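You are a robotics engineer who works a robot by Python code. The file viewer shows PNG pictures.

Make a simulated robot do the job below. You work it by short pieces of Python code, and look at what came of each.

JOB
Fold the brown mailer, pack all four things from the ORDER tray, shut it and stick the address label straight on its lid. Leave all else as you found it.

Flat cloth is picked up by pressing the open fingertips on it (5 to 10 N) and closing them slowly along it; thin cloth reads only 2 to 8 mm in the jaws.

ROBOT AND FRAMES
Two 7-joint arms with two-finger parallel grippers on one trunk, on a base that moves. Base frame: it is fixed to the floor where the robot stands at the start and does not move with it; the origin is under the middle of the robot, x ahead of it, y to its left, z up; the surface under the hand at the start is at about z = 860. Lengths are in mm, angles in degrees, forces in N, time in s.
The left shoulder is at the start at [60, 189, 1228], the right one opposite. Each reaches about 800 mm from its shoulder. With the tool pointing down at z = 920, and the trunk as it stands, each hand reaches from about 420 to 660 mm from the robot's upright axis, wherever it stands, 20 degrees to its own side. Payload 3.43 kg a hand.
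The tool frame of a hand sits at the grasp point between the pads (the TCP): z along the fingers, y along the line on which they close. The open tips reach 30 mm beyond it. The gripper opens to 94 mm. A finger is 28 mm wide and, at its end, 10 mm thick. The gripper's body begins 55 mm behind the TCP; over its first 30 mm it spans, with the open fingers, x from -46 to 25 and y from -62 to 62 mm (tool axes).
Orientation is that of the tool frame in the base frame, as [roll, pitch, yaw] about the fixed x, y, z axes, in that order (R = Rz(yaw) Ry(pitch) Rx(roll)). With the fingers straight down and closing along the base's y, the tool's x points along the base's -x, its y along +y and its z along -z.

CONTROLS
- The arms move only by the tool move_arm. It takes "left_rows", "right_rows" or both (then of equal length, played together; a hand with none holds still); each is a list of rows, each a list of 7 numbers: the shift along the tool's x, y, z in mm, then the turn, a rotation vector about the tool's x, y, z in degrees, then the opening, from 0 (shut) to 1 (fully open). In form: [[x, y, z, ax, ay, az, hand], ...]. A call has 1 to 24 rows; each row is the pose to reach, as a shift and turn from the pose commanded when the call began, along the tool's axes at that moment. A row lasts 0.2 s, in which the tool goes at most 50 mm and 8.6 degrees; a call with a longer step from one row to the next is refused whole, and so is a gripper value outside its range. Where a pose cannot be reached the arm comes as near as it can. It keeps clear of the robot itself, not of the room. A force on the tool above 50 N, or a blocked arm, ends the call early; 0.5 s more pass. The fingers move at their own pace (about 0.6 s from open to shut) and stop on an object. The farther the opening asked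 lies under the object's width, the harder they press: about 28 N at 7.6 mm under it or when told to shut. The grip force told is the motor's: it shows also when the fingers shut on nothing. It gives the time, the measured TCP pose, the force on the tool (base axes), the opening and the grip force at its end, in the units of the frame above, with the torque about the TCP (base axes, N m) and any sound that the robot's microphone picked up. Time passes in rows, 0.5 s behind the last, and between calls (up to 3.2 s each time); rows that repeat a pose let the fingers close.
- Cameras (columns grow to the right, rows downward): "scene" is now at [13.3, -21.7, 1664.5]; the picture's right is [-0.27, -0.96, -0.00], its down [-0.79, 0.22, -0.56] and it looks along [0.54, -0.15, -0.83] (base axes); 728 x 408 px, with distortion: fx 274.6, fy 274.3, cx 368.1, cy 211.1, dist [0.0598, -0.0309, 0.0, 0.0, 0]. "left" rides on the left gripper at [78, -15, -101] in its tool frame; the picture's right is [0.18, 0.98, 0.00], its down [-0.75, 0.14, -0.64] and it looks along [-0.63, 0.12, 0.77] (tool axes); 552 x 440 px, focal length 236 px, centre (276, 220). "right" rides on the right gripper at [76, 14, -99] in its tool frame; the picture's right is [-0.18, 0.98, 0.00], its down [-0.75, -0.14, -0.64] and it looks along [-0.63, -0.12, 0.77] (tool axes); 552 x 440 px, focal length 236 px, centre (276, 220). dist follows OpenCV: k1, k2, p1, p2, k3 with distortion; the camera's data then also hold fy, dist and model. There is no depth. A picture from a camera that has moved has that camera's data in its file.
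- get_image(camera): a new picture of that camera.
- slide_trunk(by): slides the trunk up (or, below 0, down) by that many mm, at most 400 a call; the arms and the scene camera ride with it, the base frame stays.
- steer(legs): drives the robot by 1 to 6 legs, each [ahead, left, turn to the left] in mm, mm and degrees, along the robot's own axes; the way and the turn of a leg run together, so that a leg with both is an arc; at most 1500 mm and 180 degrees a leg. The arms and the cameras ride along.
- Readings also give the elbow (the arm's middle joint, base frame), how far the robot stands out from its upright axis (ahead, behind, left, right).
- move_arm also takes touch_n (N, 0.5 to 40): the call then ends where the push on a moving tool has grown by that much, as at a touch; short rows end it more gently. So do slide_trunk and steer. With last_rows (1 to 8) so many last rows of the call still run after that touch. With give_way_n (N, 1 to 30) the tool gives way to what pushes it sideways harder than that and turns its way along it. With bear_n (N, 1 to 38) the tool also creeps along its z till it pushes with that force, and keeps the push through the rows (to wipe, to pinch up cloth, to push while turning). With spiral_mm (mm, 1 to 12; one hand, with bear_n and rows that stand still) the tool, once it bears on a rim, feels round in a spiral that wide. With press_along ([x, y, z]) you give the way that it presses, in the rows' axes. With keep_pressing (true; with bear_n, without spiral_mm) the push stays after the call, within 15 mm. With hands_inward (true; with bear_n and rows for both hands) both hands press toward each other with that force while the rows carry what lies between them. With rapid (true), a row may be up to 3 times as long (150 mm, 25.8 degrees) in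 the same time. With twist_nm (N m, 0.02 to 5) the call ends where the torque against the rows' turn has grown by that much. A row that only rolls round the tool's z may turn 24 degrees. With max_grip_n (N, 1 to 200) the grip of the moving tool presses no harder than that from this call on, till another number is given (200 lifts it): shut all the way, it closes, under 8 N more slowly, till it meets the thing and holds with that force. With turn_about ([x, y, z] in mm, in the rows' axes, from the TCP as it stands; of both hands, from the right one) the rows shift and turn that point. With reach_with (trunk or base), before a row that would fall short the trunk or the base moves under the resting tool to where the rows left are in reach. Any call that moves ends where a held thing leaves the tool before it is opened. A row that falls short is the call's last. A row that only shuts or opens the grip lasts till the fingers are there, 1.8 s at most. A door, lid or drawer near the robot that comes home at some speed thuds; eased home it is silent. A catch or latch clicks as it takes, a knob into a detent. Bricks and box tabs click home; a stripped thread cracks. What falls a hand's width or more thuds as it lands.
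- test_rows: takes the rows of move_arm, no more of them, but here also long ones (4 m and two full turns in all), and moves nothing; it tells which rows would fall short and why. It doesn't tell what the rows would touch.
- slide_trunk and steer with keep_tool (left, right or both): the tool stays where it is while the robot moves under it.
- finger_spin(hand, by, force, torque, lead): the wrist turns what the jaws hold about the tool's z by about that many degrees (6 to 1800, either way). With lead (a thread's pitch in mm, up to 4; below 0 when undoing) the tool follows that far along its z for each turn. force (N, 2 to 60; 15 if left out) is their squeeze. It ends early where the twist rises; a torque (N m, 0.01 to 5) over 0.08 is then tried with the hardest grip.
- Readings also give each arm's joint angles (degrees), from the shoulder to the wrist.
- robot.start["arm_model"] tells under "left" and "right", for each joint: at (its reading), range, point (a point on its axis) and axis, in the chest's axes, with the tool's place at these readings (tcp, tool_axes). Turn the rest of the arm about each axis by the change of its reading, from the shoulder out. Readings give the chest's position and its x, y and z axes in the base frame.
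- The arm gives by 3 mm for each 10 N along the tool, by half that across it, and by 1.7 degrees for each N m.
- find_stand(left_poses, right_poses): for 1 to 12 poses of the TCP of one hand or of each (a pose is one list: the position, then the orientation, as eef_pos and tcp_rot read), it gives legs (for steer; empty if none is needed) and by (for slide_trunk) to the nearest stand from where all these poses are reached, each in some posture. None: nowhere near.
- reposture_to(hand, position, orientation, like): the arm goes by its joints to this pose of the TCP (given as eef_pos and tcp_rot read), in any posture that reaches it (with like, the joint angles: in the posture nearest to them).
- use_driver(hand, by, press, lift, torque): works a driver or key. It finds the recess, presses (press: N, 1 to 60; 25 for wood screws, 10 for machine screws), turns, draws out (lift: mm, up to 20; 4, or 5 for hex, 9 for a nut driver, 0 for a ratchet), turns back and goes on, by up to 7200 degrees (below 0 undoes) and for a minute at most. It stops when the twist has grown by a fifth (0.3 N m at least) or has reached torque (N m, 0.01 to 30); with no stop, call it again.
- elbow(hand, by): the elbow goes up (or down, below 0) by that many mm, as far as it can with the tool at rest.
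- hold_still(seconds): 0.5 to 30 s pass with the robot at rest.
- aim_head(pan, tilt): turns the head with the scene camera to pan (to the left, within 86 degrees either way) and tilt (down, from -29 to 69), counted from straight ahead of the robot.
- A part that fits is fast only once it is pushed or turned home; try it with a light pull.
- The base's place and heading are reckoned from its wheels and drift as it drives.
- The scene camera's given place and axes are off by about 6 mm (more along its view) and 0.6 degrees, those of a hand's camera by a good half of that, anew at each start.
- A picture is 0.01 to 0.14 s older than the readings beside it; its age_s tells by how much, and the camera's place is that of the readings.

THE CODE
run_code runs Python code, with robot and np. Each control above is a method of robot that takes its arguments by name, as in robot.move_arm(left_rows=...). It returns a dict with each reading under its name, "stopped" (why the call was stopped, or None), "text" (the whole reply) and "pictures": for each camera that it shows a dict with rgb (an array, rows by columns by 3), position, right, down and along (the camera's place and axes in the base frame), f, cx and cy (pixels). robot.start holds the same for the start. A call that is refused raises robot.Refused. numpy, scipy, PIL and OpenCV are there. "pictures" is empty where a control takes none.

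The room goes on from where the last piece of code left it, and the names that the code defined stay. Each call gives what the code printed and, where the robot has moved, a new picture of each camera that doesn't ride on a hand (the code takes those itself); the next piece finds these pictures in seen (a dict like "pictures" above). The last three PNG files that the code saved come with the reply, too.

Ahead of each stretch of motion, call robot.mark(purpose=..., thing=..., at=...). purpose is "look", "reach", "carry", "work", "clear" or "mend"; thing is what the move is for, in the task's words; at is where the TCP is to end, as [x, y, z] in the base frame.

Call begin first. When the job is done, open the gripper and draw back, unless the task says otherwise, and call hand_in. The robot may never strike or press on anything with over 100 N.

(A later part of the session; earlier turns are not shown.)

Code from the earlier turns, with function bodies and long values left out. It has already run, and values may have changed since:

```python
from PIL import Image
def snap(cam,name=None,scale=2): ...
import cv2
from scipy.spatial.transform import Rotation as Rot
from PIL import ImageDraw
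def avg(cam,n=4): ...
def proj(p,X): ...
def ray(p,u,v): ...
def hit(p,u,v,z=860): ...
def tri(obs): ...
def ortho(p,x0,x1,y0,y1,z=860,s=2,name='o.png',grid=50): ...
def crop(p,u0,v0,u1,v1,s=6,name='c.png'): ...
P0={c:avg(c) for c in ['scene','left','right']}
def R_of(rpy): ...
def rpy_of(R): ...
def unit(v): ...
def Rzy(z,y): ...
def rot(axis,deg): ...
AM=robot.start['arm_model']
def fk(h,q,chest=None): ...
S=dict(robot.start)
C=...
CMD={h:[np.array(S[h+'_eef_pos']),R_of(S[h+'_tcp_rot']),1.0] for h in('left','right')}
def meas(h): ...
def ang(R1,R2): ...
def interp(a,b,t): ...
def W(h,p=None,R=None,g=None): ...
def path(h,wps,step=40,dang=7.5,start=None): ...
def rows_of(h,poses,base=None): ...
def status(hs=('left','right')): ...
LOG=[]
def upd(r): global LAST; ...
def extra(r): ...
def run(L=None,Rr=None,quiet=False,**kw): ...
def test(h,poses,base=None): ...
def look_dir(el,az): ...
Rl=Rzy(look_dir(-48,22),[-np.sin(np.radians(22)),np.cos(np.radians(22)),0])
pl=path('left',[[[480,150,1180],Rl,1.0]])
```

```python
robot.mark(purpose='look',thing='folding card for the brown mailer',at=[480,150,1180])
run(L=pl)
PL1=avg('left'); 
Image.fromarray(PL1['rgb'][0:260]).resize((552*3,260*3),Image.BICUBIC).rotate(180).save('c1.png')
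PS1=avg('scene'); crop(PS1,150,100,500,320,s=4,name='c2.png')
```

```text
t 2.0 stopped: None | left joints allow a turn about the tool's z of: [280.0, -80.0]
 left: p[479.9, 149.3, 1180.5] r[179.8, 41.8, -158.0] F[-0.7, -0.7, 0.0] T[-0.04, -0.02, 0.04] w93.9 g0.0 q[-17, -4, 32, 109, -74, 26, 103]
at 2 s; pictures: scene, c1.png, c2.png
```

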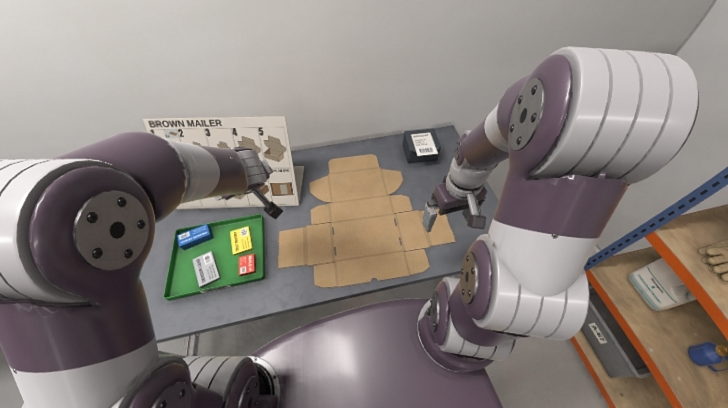

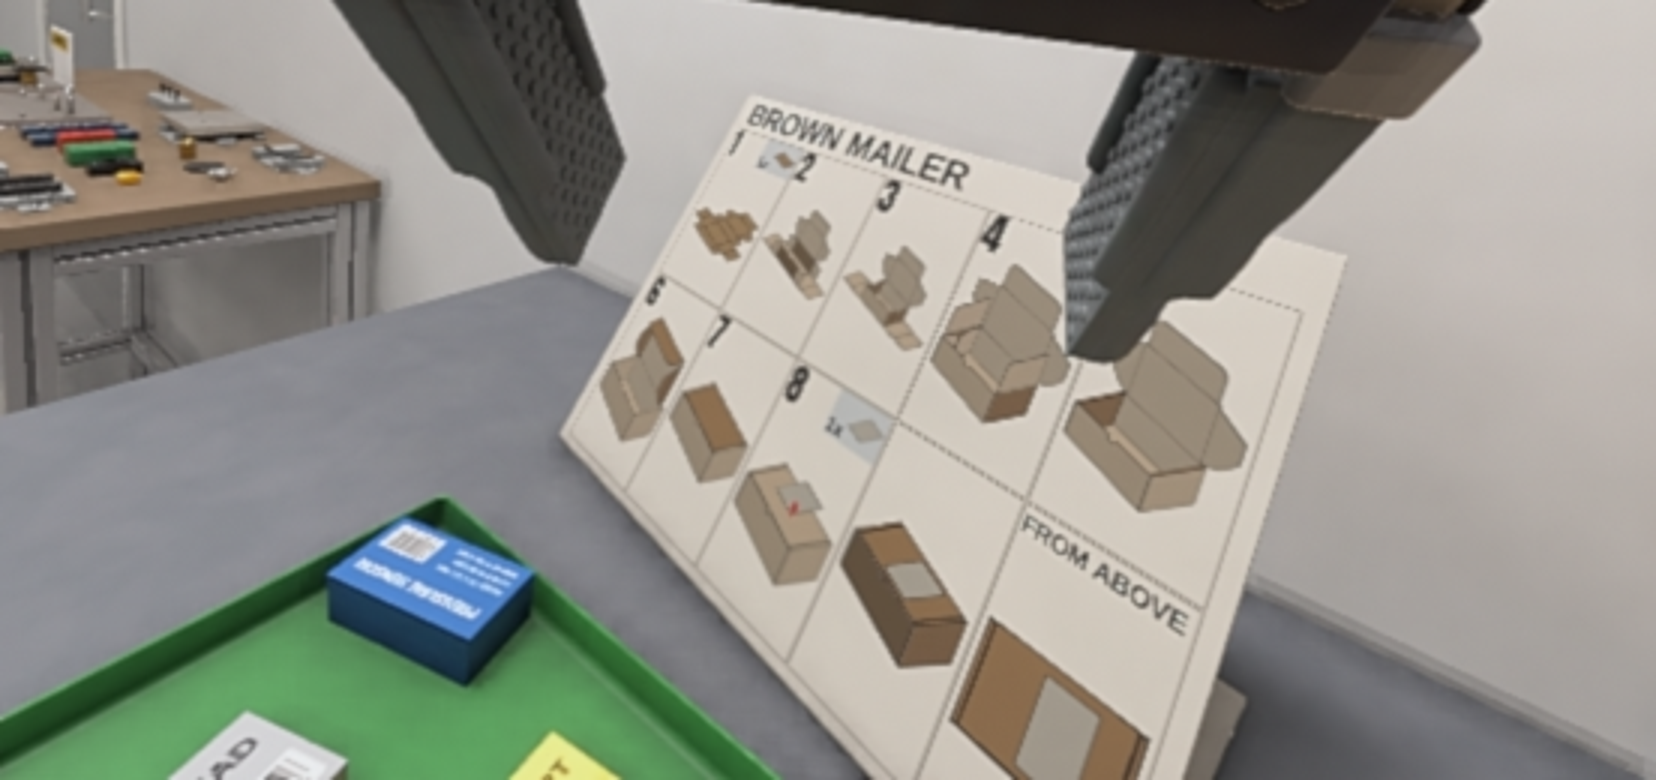

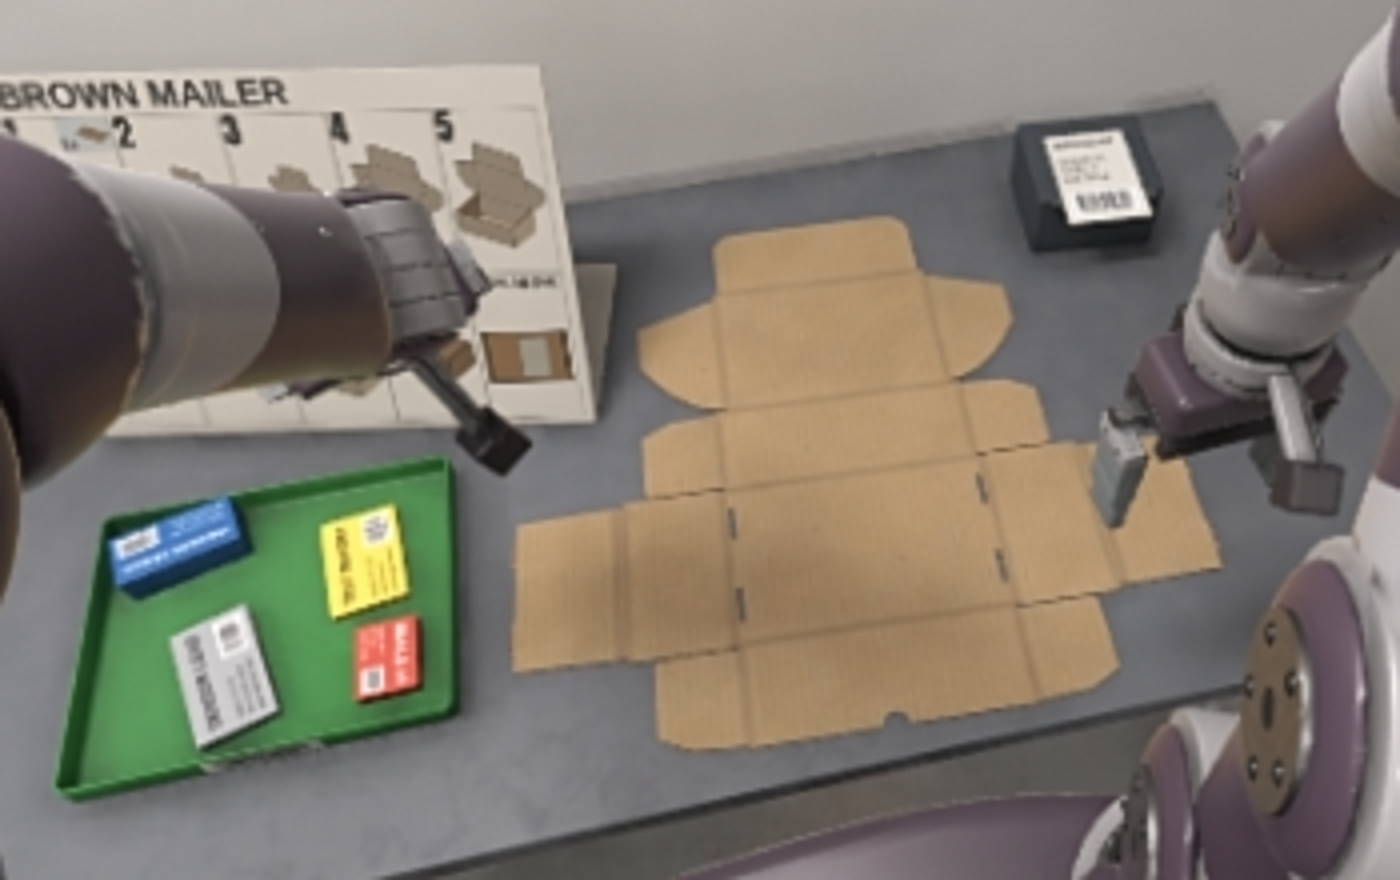

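```python
PL1=avg('left',10)
def un(U,V): return ((1655-U)/3-.33,(779-V)/3-.33)
src=np.float32([un(751,95),un(1347,256),un(1203,607),un(790,660),un(560,435)])
# corners: TL, TR, BL and point on bottom edge -> use line intersection for BR
def inter(a,b,c,d):
    l1=np.cross([*a,1],[*b,1]); l2=np.cross([*c,1],[*d,1]); x=np.cross(l1,l2); return x[:2]/x[2]
BR=inter(un(1347,256),un(1185,779),un(560,435),un(860,779))
src=np.float32([un(751,95),un(1347,256),BR,un(560,435)])
H=cv2.getPerspectiveTransform(src,np.float32([[0,0],[1900,0],[1900,1150],[0,1150]]))
o=cv2.warpPerspective(PL1['rgb'],H,(1900,1150),flags=cv2.INTER_LANCZOS4)
Image.fromarray(o).save('c1.png')
```

```text
at 2 s; pictures: c1.png
```

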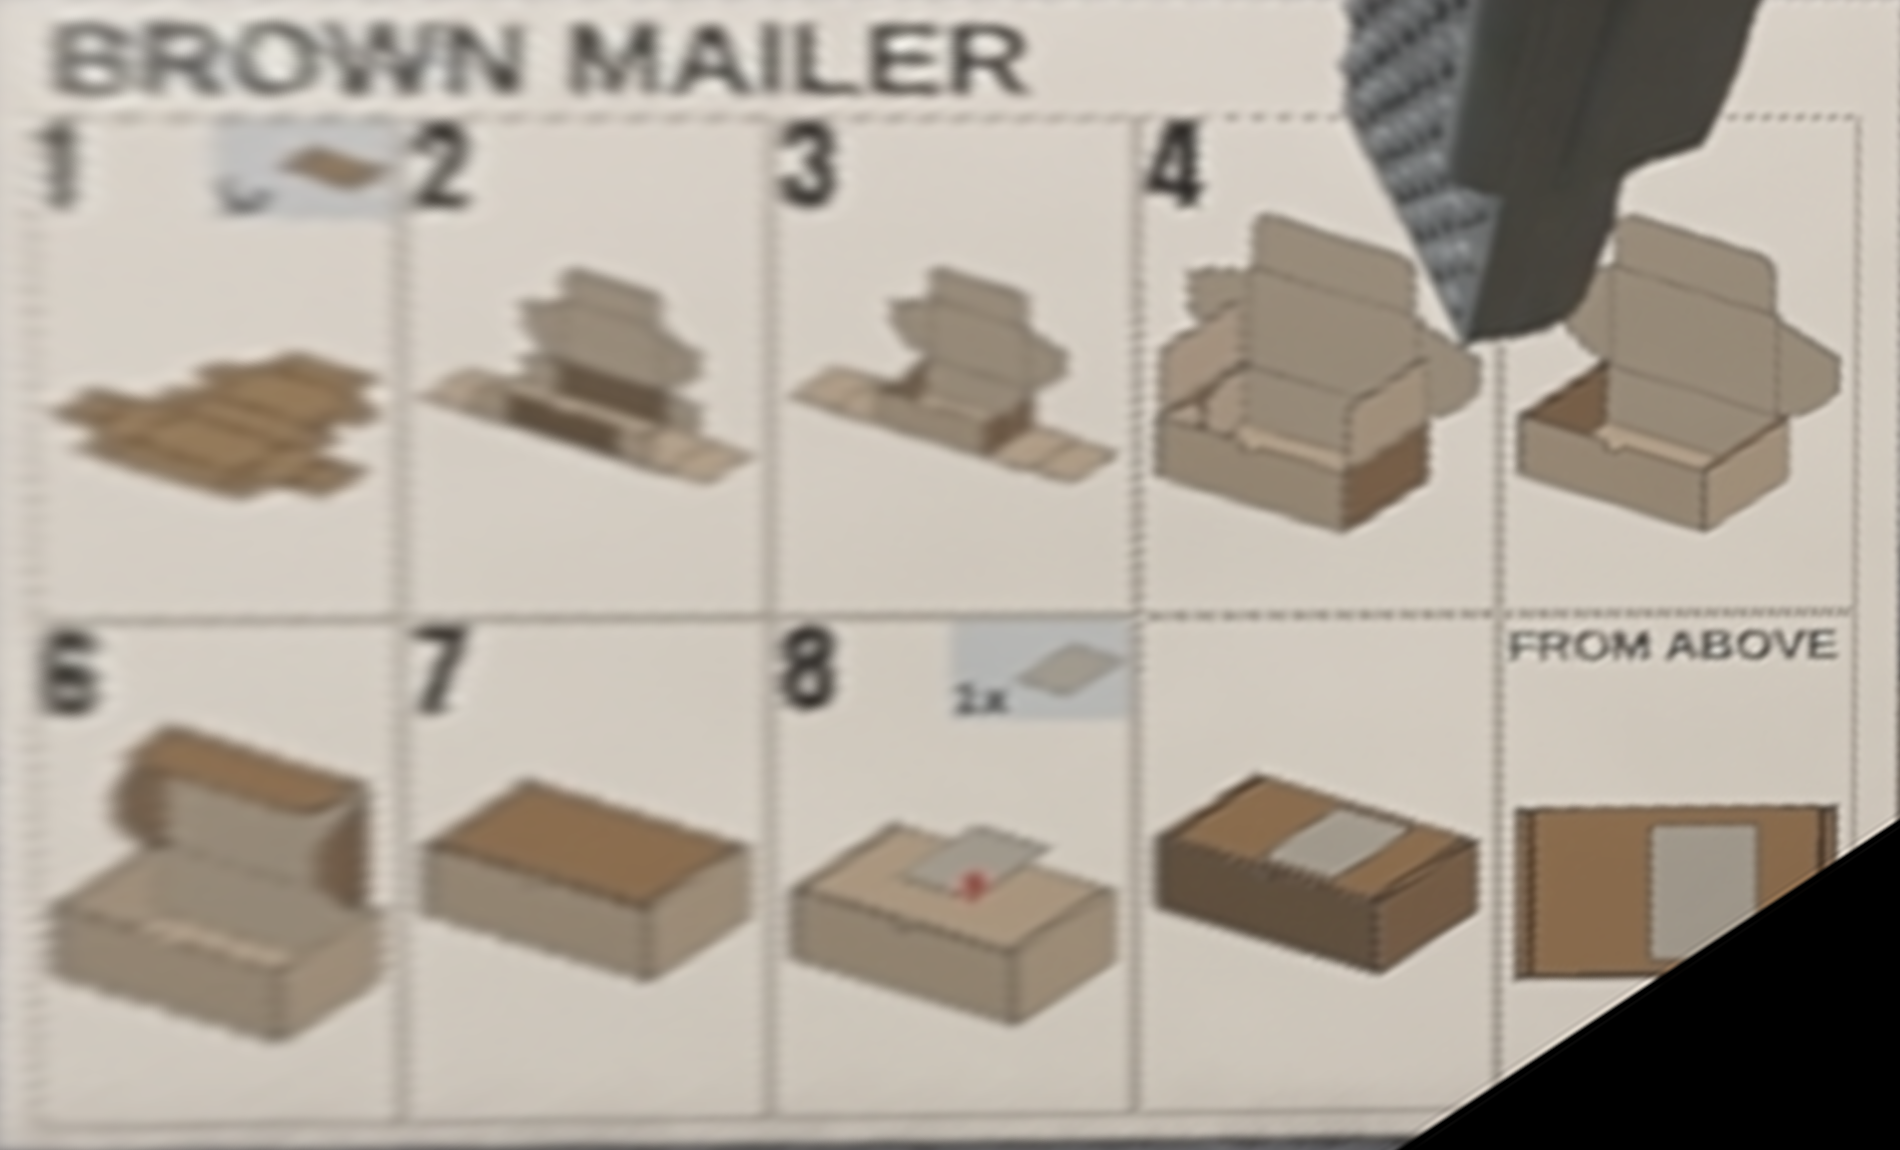

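```python
from scipy.optimize import least_squares
def corr(p,c):
    # c: 6-vector (shift mm, turn deg) in the camera's own axes
    A=np.column_stack([p['right'],p['down'],p['along']]); A2=A@Rot.from_rotvec(np.radians(c[3:6])).as_matrix()
    q=dict(p); q['position']=p['position']+A@c[:3]; q['right'],q['down'],q['along']=A2.T; return q
OBS=[]  # (cam, picture, name, u, v)
for k,(a,b,c,d) in C.items():
    OBS+= [('left',P0['left'],k,a/3-.33,b/3-.33),('right',P0['right'],k,c/3-.33,d/3-.33)]
for k,(a,b) in {'F_R':(990,197),'earRF1':(892,214),'earRF2':(839,252),'Lin_b':(1611,577),'lid_R':(960,711)}.items(): OBS.append(('right',P0['right'],k,a/3-.33,b/3-.33))
for k,(a,b) in {'Lin_f':(1177,441),'lid_L':(778,654)}.items(): OBS.append(('left',P0['left'],k,a/3-.33,b/3-.33))
SC={'slotLB_b':(731,508),'slotLB_f':(733,538),'slotLF_b':(740,588),'slotLF_f':(742,620),'slotRB_b':(980,473),'slotRB_f':(985,503),'slotRF_b':(998,549),'slotRF_f':(1004,581),
'Lin_b':(516,526),'Lin_f':(513,671),'Lout_b':(623,503),'Lout_f':(628,661),'Rin_f':(1221,568),'Rout_f':(1124,585),'notchL':(885,723),'notchR':(911,718),'F_L':(750,746),'F_R':(1040,699),
'earLF1':(682,748),'earLF2':(658,735),'earRF1':(1100,687),'earRF2':(1119,667),'earLB1':(646,497),'earLB2':(642,438),'earRB1':(1049,441),'earRB2':(1036,388),'card':(596,421),'cardTR':(541,66),'lid_L':(721,409),'lid_R':(958,379),
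'blue1':(110,541),'blue2':(229,497),'blue3':(244,538),'blue4':(117,587)}
for k,(a,b) in SC.items(): OBS.append(('scene',PS1,k,150+a/4-.375,100+b/4-.375))
OBS.append(('right',P0['right'],'cardTR',1041/2-.25,812/2-.25))
for k,(a,b) in {'cardTR':(1347,256),'blue1':(406,518),'blue2':(533,572),'blue3':(468,640),'blue4':(328,575)}.items(): OBS.append(('left',PL1,k,*un(a,b)))
# blank features: name -> (u key, sign, v key, sign)
FE={}
for s,sv in(('L',1),('R',-1)):
    FE[f'slot{s}F_f']=('s1',-1,'sv',sv);FE[f'slot{s}F_b']=('s0',-1,'sv',sv);FE[f'slot{s}B_f']=('s0',1,'sv',sv);FE[f'slot{s}B_b']=('s1',1,'sv',sv)
    FE[f'{s}in_f']=('inu',-1,'inv',sv);FE[f'{s}in_b']=('inu',1,'inv',sv);FE[f'{s}out_f']=('ou',-1,'ov',sv);FE[f'{s}out_b']=('ou',1,'ov',sv)
    FE[f'F_{s}']=('fu',-1,'fv',sv);FE[f'notch{s}']=('fu',-1,'nv',sv);FE[f'ear{s}F1']=('e1u',-1,'e1v',sv);FE[f'ear{s}F2']=('e2u',-1,'ev',sv)
    FE[f'ear{s}B1']=('e0u',1,'ev',sv);FE[f'ear{s}B2']=('e2u',1,'ev',sv);FE[f'lid_{s}']=('lu',1,'lv',sv)
D0=dict(s1=52,s0=23,sv=106,inu=65,inv=280,ou=72,ov=195,fu=152,fv=110,nv=10,e1u=148,e1v=150,e2u=133,ev=175,e0u=76,lu=152,lv=105)
def BA(OBS,zb=862,zs=2,verbose=True):
    free=sorted({o[2] for o in OBS if o[2] not in FE}); dk=list(D0)
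    f0=[tri([(o[1],o[3],o[4]) for o in OBS if o[2]==k])[0] for k in free]
    x0=np.r_[np.zeros(18),432,-130,-6.7,zb,[D0[k] for k in dk],np.ravel(f0)]
    ci={'left':0,'right':6,'scene':12}
    def res(x,det=False):
        D=dict(zip(dk,x[22:22+len(dk)])); F=dict(zip(free,x[22+len(dk):].reshape(-1,3))); th=np.radians(x[20]); r=[]
        for cam,p,k,u,v in OBS:
            if k in FE:
                a,sa,b,sb=FE[k]; uu=D[a]*sa; vv=D[b]*sb
                X=[x[18]+uu*np.cos(th)-vv*np.sin(th),x[19]+uu*np.sin(th)+vv*np.cos(th),x[21]]
            else: X=F[k]
            r+=list((proj(corr(p,x[ci[cam]:ci[cam]+6]),X)-[u,v])/0.5)
        if det: return np.array(r).reshape(-1,2)*.5,D,F
        sg=np.r_[[3]*3,[.35]*3,[3]*3,[.35]*3,5,5,8,[.6]*3]
        return np.r_[r,x[:18]/sg,(x[21]-zb)/zs]
    s=least_squares(res,x0,loss='soft_l1'); x=s.x; r,D,F=res(x,True)
    cov=np.linalg.inv(s.jac.T@s.jac)
    if verbose:
        print('cams',x[:18].reshape(3,6).round(2)); print('pose',x[18:22].round(2),'sd',np.sqrt(np.diag(cov))[18:22].round(2))
        print({k:round(v,1) for k,v in D.items()}); print({k:v.round(1) for k,v in F.items()}); print('rms',r.std())
        for o,e in zip(OBS,r):
            if np.abs(e).max()>1: print(o[0],o[2],e.round(1))
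    return {c:x[i:i+6] for c,i in ci.items()},x[18:22],D,F
CAL,BP,DIM,FP=BA(OBS)
```

```text
cams [[ -0.47   3.05   3.68   0.42  -0.09  -0.09]
 [  0.    -0.6  -11.93   0.23  -0.02  -0.07]
 [ -0.1    9.71  -9.35  -0.6   -0.07   0.75]]
pose [ 426.47 -127.26   -7.25  862.54] sd [2.7  2.19 0.22 1.94]
{'s1': np.float64(52.3), 's0': np.float64(23.1), 'sv': np.float64(107.1), 'inu': np.float64(65.3), 'inv': np.float64(285.0), 'ou': np.float64(72.7), 'ov': np.float64(197.1), 'fu': np.float64(154.3), 'fv': np.float64(110.7), 'nv': np.float64(10.8), 'e1u': np.float64(149.9), 'e1v': np.float64(153.8), 'e2u': np.float64(136.3), 'ev': np.float64(177.5), 'e0u': np.float64(77.2), 'lu': np.float64(156.1), 'lv': np.float64(107.3)}
{'blue1': array([588. , 450.7, 888. ]), 'blue2': array([604.7, 362.6, 889.3]), 'blue3': array([556.8, 347.1, 896.3]), 'blue4': array([543.3, 442.1, 887.8]), 'card': array([614.5,  68.4, 864.4]), 'cardTR': array([ 759.6,   30.4, 1123.6])}
rms 0.38640987082210704
left earLB1 [1.1 0.3]
right earLB2 [-1.2 -0.1]
right lid_R [-1.1  0.3]
scene earLF1 [2.2 0.4]
scene earRF1 [-1.4 -0.2]
at 2 s; pictures: none, as the robot has not moved
```

```python
BX=dict(o=np.array([426.5,-127.3,860.]),th=-7.25)
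def RB(): return rot([0,0,1],BX['th'])
def B(u,v,h): return BX['o']+RB()@np.array([u,v,h],float)
def Bd(u,v,h): return RB()@np.array([u,v,h],float)
def toB(X): return RB().T@(np.asarray(X,float)-BX['o'])
def Rb(z,y): return RB()@Rzy(z,y)
def tip(P,R,g,side=0,off=(0,0,0)):
    # pose with the pad's tip edge of finger 'side' (+1/-1 along tool y, 0: middle) at P
    return [np.asarray(P,float)-R@(np.array([0,side*g*47,30.])+off),R,g]
RH=Rb([0,0,-1],[0,1,0])
gl=60/94
hold_hi=tip(B(10,60,70),RH,gl); hold=tip(B(10,60,3),RH,gl)
RF=Rb([np.sin(np.radians(4)),0,-np.cos(np.radians(4))],[-1,0,0])
f_hi=tip(B(-162,-80,70),RF,1,+1); f_lo=tip(B(-162,-80,0),RF,1,+1)
pl=path('left',[hold_hi,hold]); pr=path('right',[f_hi,f_lo])
print(len(pl),len(pr),f_lo[0],hold[0])
test('left',pl); test('right',pr)
```

```text
10 14 [ 300.13397595 -191.8689702   893.20547577] [443.99198764 -69.04169271 893.        ]
every row is in reach
every row is in reach
at 2 s; pictures: scene
```

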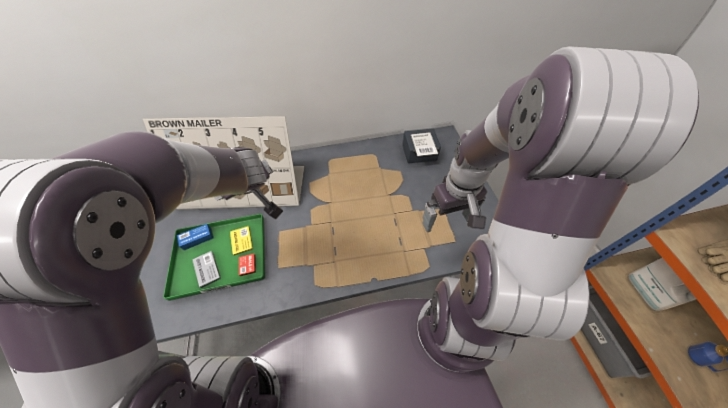

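```python
def both(Lw,Rw,step=40,dang=7.5):
    # same number of rows for both hands, leg by leg
    Lo=[];Ro=[];a=CMD['left'];b=CMD['right']
    for wl,wr in zip(Lw,Rw):
        wl=wl or a; wr=wr or b
        n=max(len(path('left',[wl],step,dang,a)),len(path('right',[wr],step,dang,b)))
        Lo+=[interp(a,wl,(i+1)/n) for i in range(n)]; Ro+=[interp(b,wr,(i+1)/n) for i in range(n)]; a,b=wl,wr
    return Lo,Ro
def view(p,name,s=3,rows=270,flip=False):
    im=Image.fromarray(p['rgb'][0:rows]).resize((552*s,rows*s),Image.BICUBIC)
    if flip: im=im.rotate(180)
    im.save(name); return im
robot.mark(purpose='reach',thing='brown mailer: base and front wall',at=f_hi[0].tolist())
run(*both([hold_hi],[f_hi]))
P2={c:avg(c) for c in('left','right')}
view(P2['left'],'c1.png');view(P2['right'],'c2.png')
```

```text
t 5.8 stopped: None | left joints allow a turn about the tool's z of: [200.0, -140.0] | right joints allow a turn about the tool's z of: [250.0, -250.0]
 left: p[443.6, -69.3, 960.5] r[179.9, -0.1, 172.6] F[-0.3, 0.0, -0.3] T[-0.02, -0.01, -0.02] w59.9 g0.1 q[-34, 52, 10, 84, 0, 34, 27]
 right: p[297.6, -191.6, 963.7] r[-176.0, 0.1, -97.0] F[0.5, -0.6, -0.7] T[0.02, 0.0, 0.0] w94.0 g0.1 q[0, 3, 57, 114, -18, 1, -64]
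at 6 s; pictures: scene, c1.png, c2.png
```

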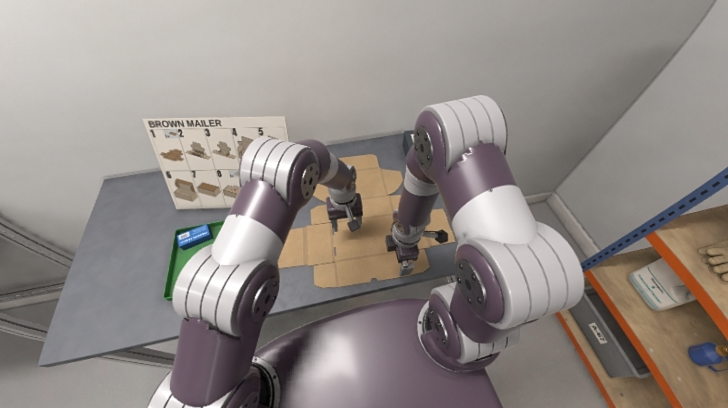

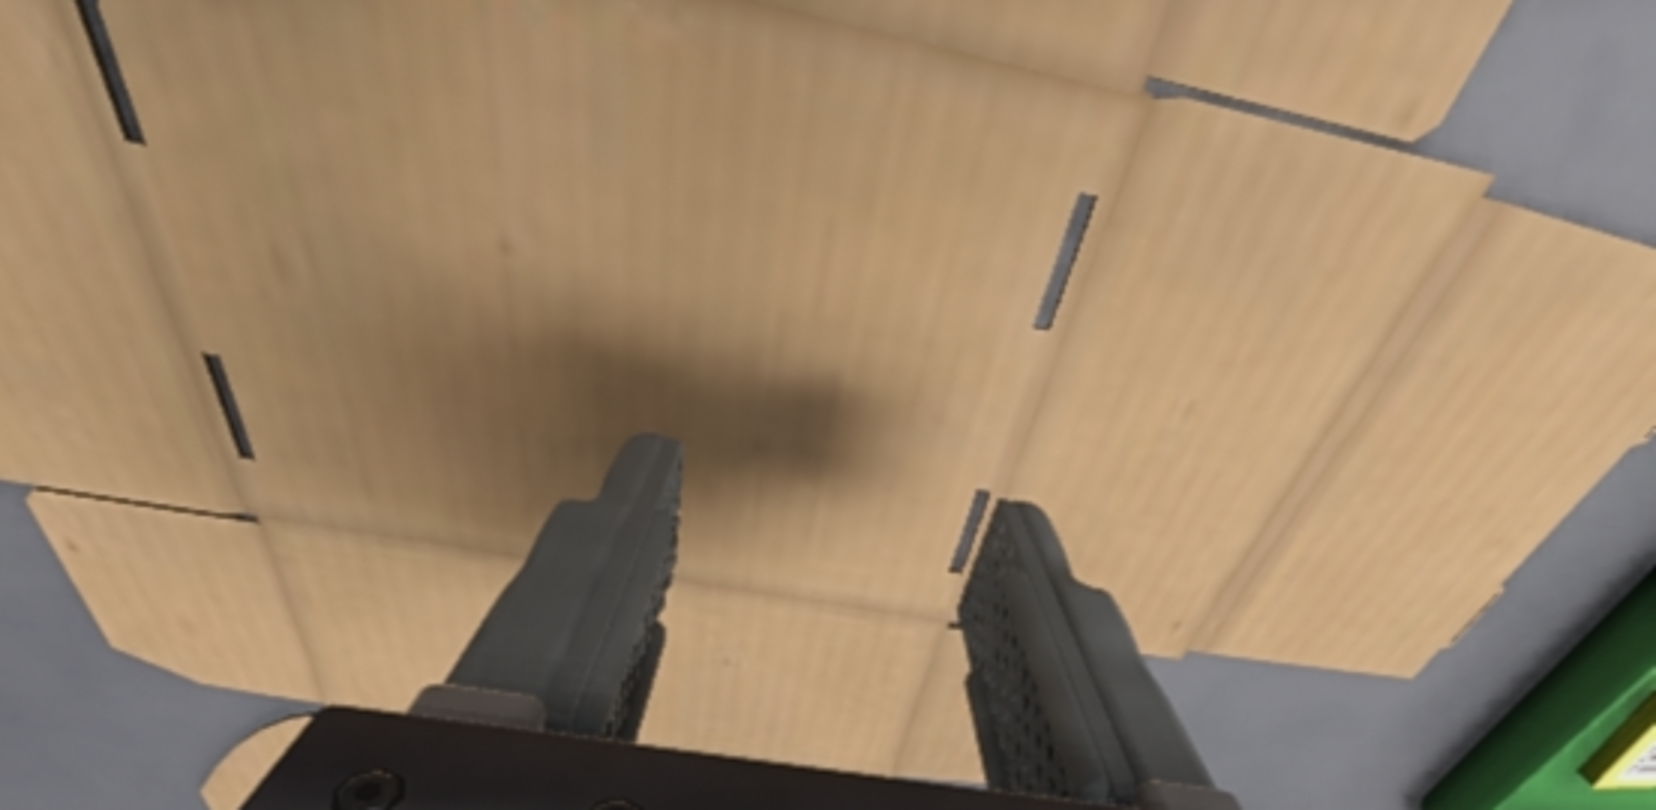

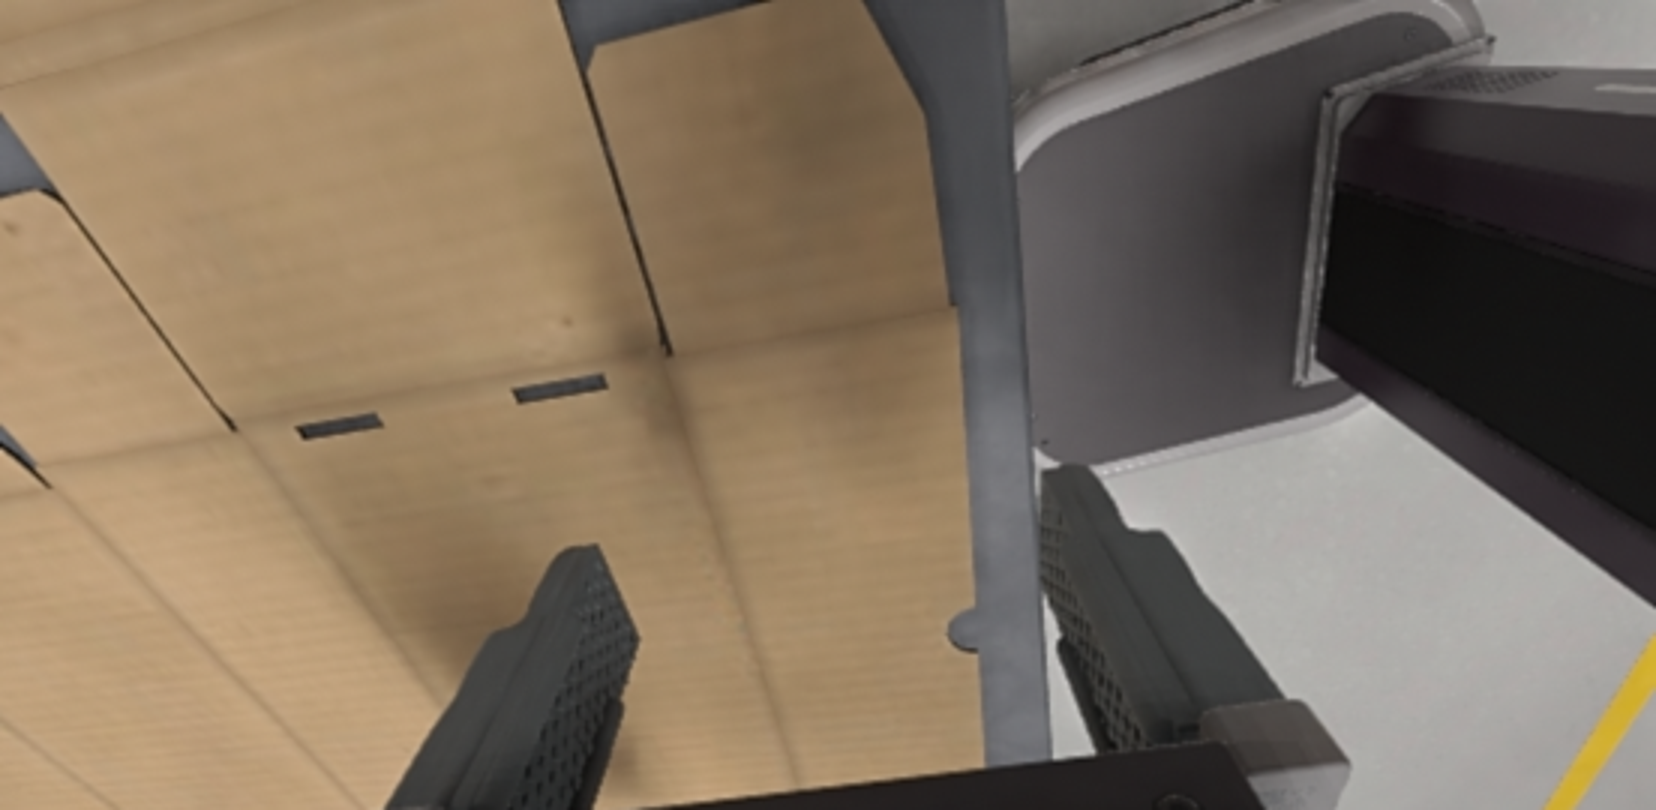

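```python
def add(cam,p,d):
    for k,(a,b) in d.items(): OBS.append((cam,p,k,a/3-.33,b/3-.33))
add('left',P2['left'],{'slotRF_b':(134,142),'slotRB_f':(211,354),'slotRB_b':(247,458),'slotLF_f':(1089,195),'slotLF_b':(1042,328),'slotLB_f':(983,491),'slotLB_b':(955,572),'Lout_f':(1495,176),'Lout_b':(1182,659),'Lin_b':(1412,678),'earRB2':(110,646)})
add('right',P2['right'],{'slotRF_f':(605,381),'slotRF_b':(516,396),'slotRB_f':(380,420),'slotRB_b':(301,433),'F_R':(957,307),'earRF1':(925,114),'notchR':(975,608),'notchL':(978,651),'lid_R':(50,487)})
CAL,BP,DIM,FP=BA(OBS,zb=861.5,zs=4)
def cc(cam,p): return corr(p,CAL[cam])
def to_tool(h,p,pose=None):
    P,R=pose or meas(h); return R.T@(p['position']-P),R.T@np.column_stack([p['right'],p['down'],p['along']])
for h in('left','right'):
    p=cc(h,P2[h]); P,R=meas(h); w=S[h+'_gripper_width']/2
    im=view(p,'c.png'); d=ImageDraw.Draw(im)
    for s in(1,-1):
        pts=[P+R@np.array(q) for q in[(14,s*w,0),(14,s*w,30),(-14,s*w,30),(-14,s*w,0),(-14,s*w,30),(-14,s*(w+10),30),(14,s*(w+10),30),(14,s*w,30)]]
        d.line([tuple((proj(p,q)+.33)*3) for q in pts],fill='red')
    im.save(f'c_{h}.png'); print(to_tool(h,p)[0],to_tool(h,P2[h])[0])
```

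```text
cams [[ -0.17   6.54   4.26   0.7   -0.2   -0.06]
 [  3.54   2.09 -13.76   0.27  -0.22  -0.12]
 [ -1.44   8.69  -6.05  -0.56  -0.     0.76]]
pose [ 425.8  -126.85   -7.3   868.07] sd [0.67 0.83 0.19 1.88]
{'s1': np.float64(51.9), 's0': np.float64(23.0), 'sv': np.float64(106.2), 'inu': np.float64(64.7), 'inv': np.float64(282.2), 'ou': np.float64(72.1), 'ov': np.float64(195.3), 'fu': np.float64(152.7), 'fv': np.float64(109.7), 'nv': np.float64(10.7), 'e1u': np.float64(148.4), 'e1v': np.float64(151.6), 'e2u': np.float64(134.9), 'ev': np.float64(175.9), 'e0u': np.float64(76.5), 'lu': np.float64(154.4), 'lv': np.float64(103.8)}
{'blue1': array([584.3, 444.1, 895.4]), 'blue2': array([599.4, 356.4, 898.2]), 'blue3': array([552.4, 341.1, 905.7]), 'blue4': array([540.3, 435.6, 895.6]), 'card': array([611.9,  66.5, 869.6]), 'cardTR': array([ 757.8,   30.6, 1125.8])}
rms 0.42272485894903095
right earLF1 [-1.2 -0.9]
left earLB1 [1.2 0.5]
right earLB1 [1.  0.6]
left lid_L [-1.3 -0.2]
scene earLF1 [2.5 0.3]
scene earRF1 [-1.7 -0.2]
scene lid_R [-1.4  0.3]
right notchL [0.2 1.5]
[  71.46509373  -15.06744103 -102.33149525] [  79.10885937  -16.32659192 -101.39073314]
[  81.66364268   16.97376991 -109.61457322] [ 75.20339862  12.16892372 -97.71829988]
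at 6 s; pictures: c_left.png, c.png, c_right.png
```

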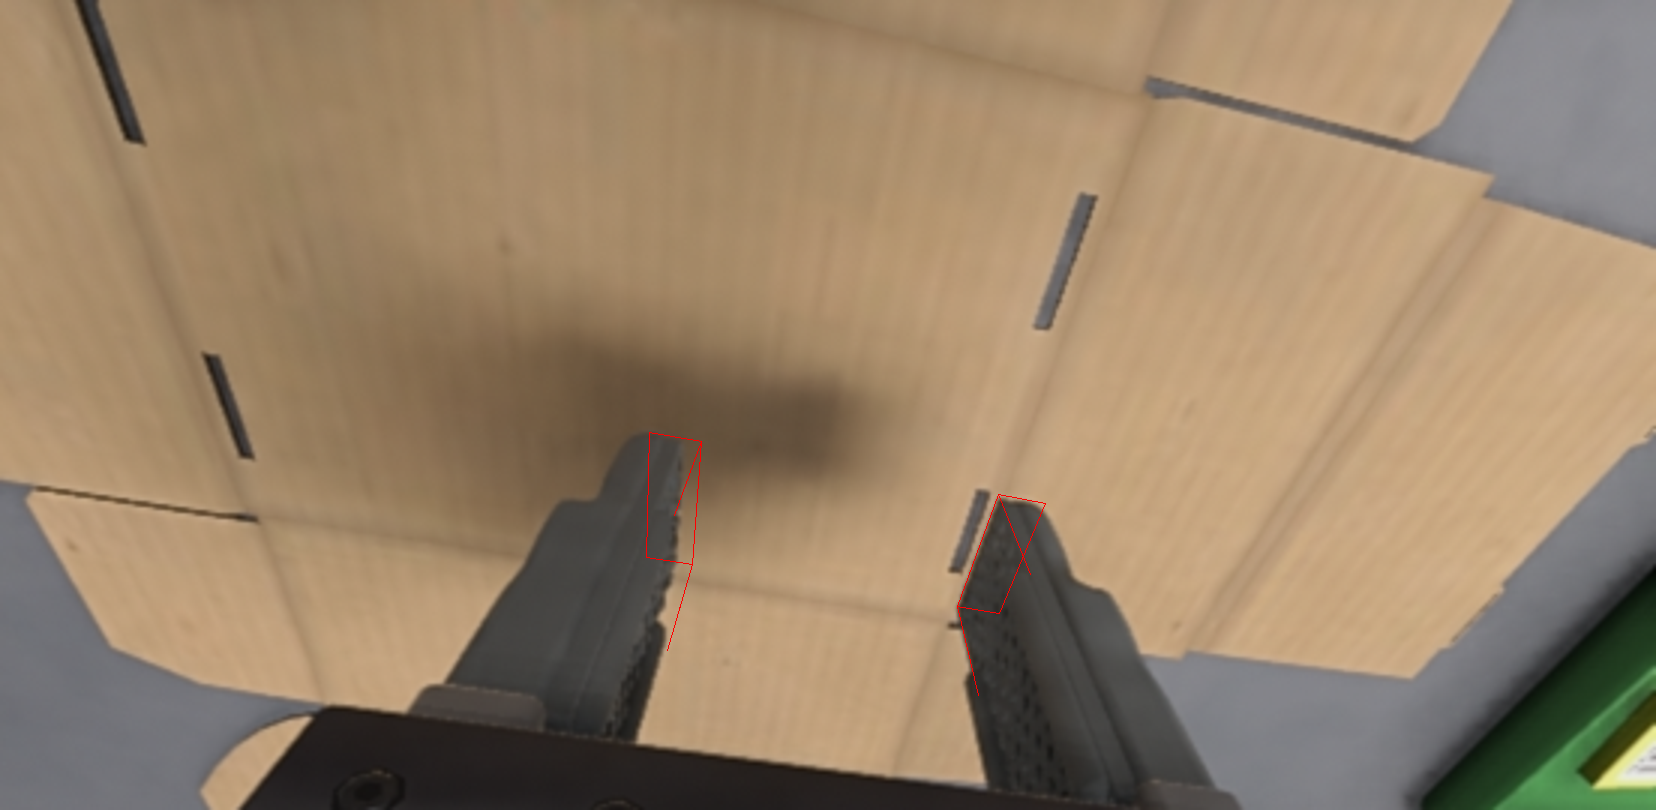

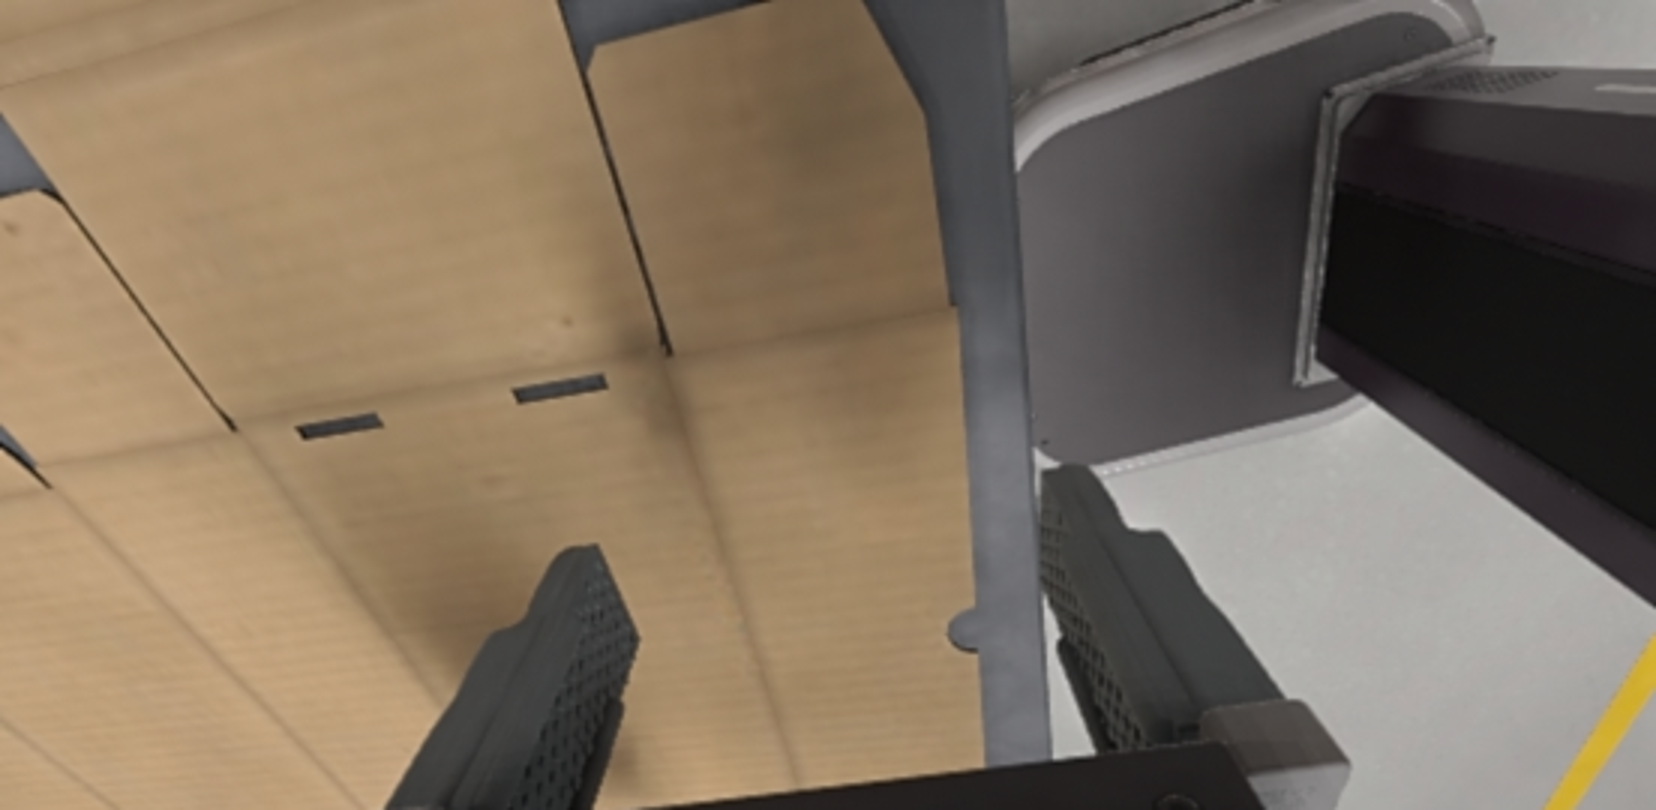

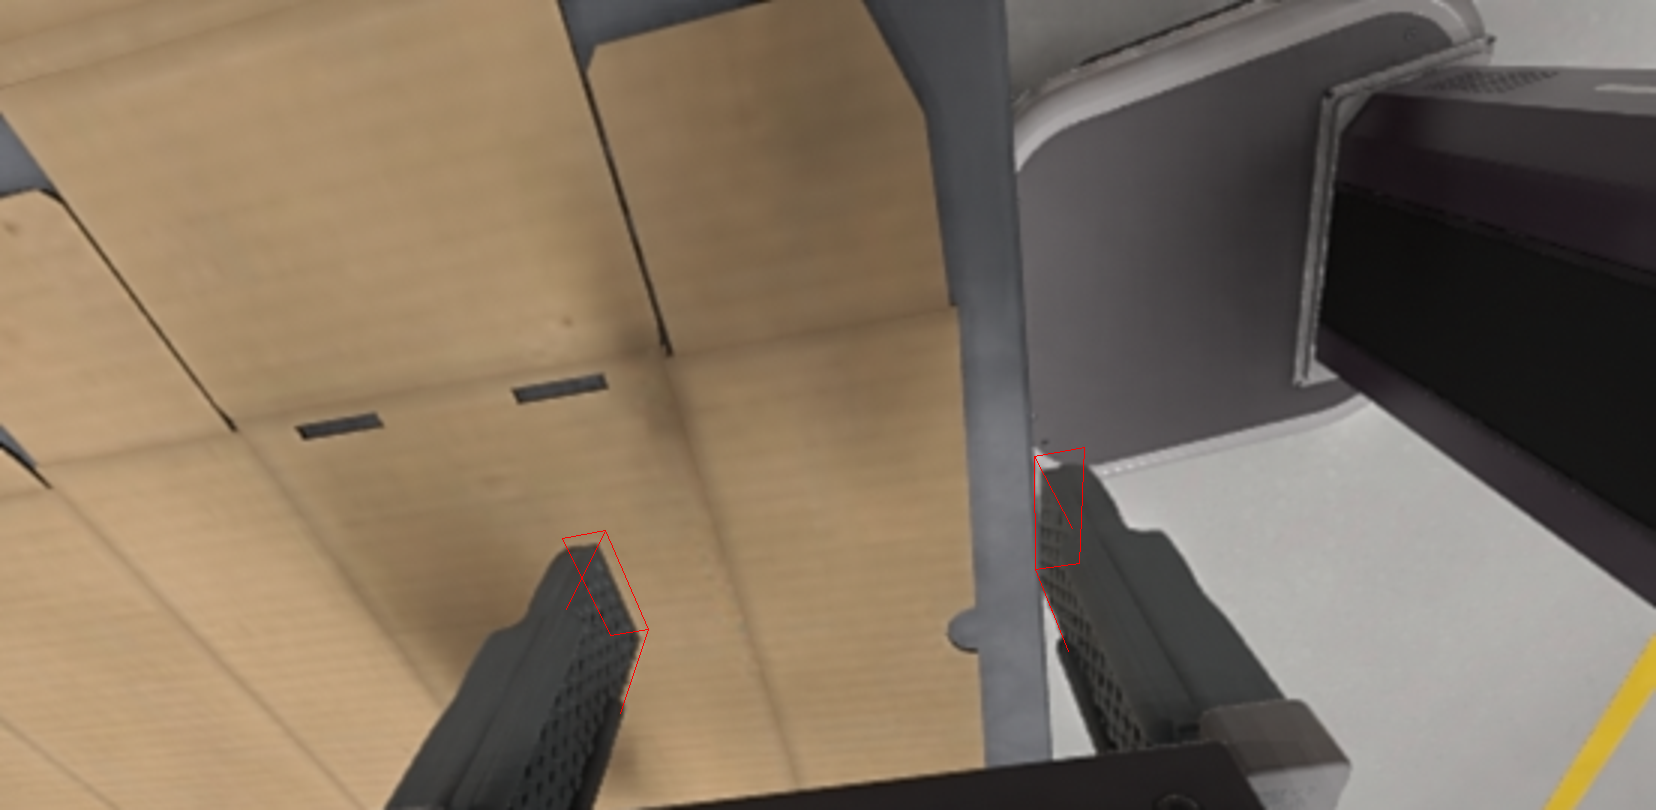

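```python
BX['o']=np.array([426.,-127.,860.]); BX['th']=-7.3
RH=Rb([0,0,-1],[0,1,0])
robot.mark(purpose='reach',thing='brown mailer: hold the base down',at=tip(B(10,60,2),RH,gl)[0].tolist())
f_mid=tip(B(-160,-80,14),RF,1,+1)
run(*both([tip(B(10,60,14),RH,gl)],[f_mid],step=30))
P3={c:avg(c) for c in('left','right')}
run(L=path('left',[tip(B(10,60,-6),RH,gl)],step=1.5),touch_n=4)
view(P3['left'],'c1.png');view(P3['right'],'c2.png')
```

```text
t 7.0 stopped: None | left joints allow a turn about the tool's z of: [200.0, -140.0] | right joints allow a turn about the tool's z of: [250.0, -250.0]
 left: p[442.0, -68.8, 904.2] r[179.9, -0.1, 172.6] F[0.4, 0.6, -0.6] T[0.01, -0.02, 0.04] w59.9 g0.1 q[-34, 59, 12, 80, 0, 29, 27]
 right: p[300.8, -190.2, 907.4] r[-176.1, 0.1, -97.0] F[0.6, -0.5, 1.1] T[0.03, 0.01, -0.02] w94.0 g0.0 q[0, 2, 79, 94, -22, 1, -61]
  t 9.7 stopped: stopped in row 11 (left hand): the force on the tool changed by as much as was asked; the commanded pose now lies on the row's line, as far along as the tool got | left joints allow a turn about the tool's z of: [200.0, -140.0] | stopped in row 11 (left hand): the force on the tool changed by as much as was asked; the commanded pose now lies on the row's line, as far along as the tool got
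 left: p[443.2, -67.9, 893.0] r[-180.0, -0.1, 172.6] F[0.6, 0.7, -0.4] T[-0.01, 0.03, 0.03] w59.9 g0.0 q[-34, 60, 12, 79, 0, 29, 26]
at 10 s; pictures: scene, c1.png, c2.png
```

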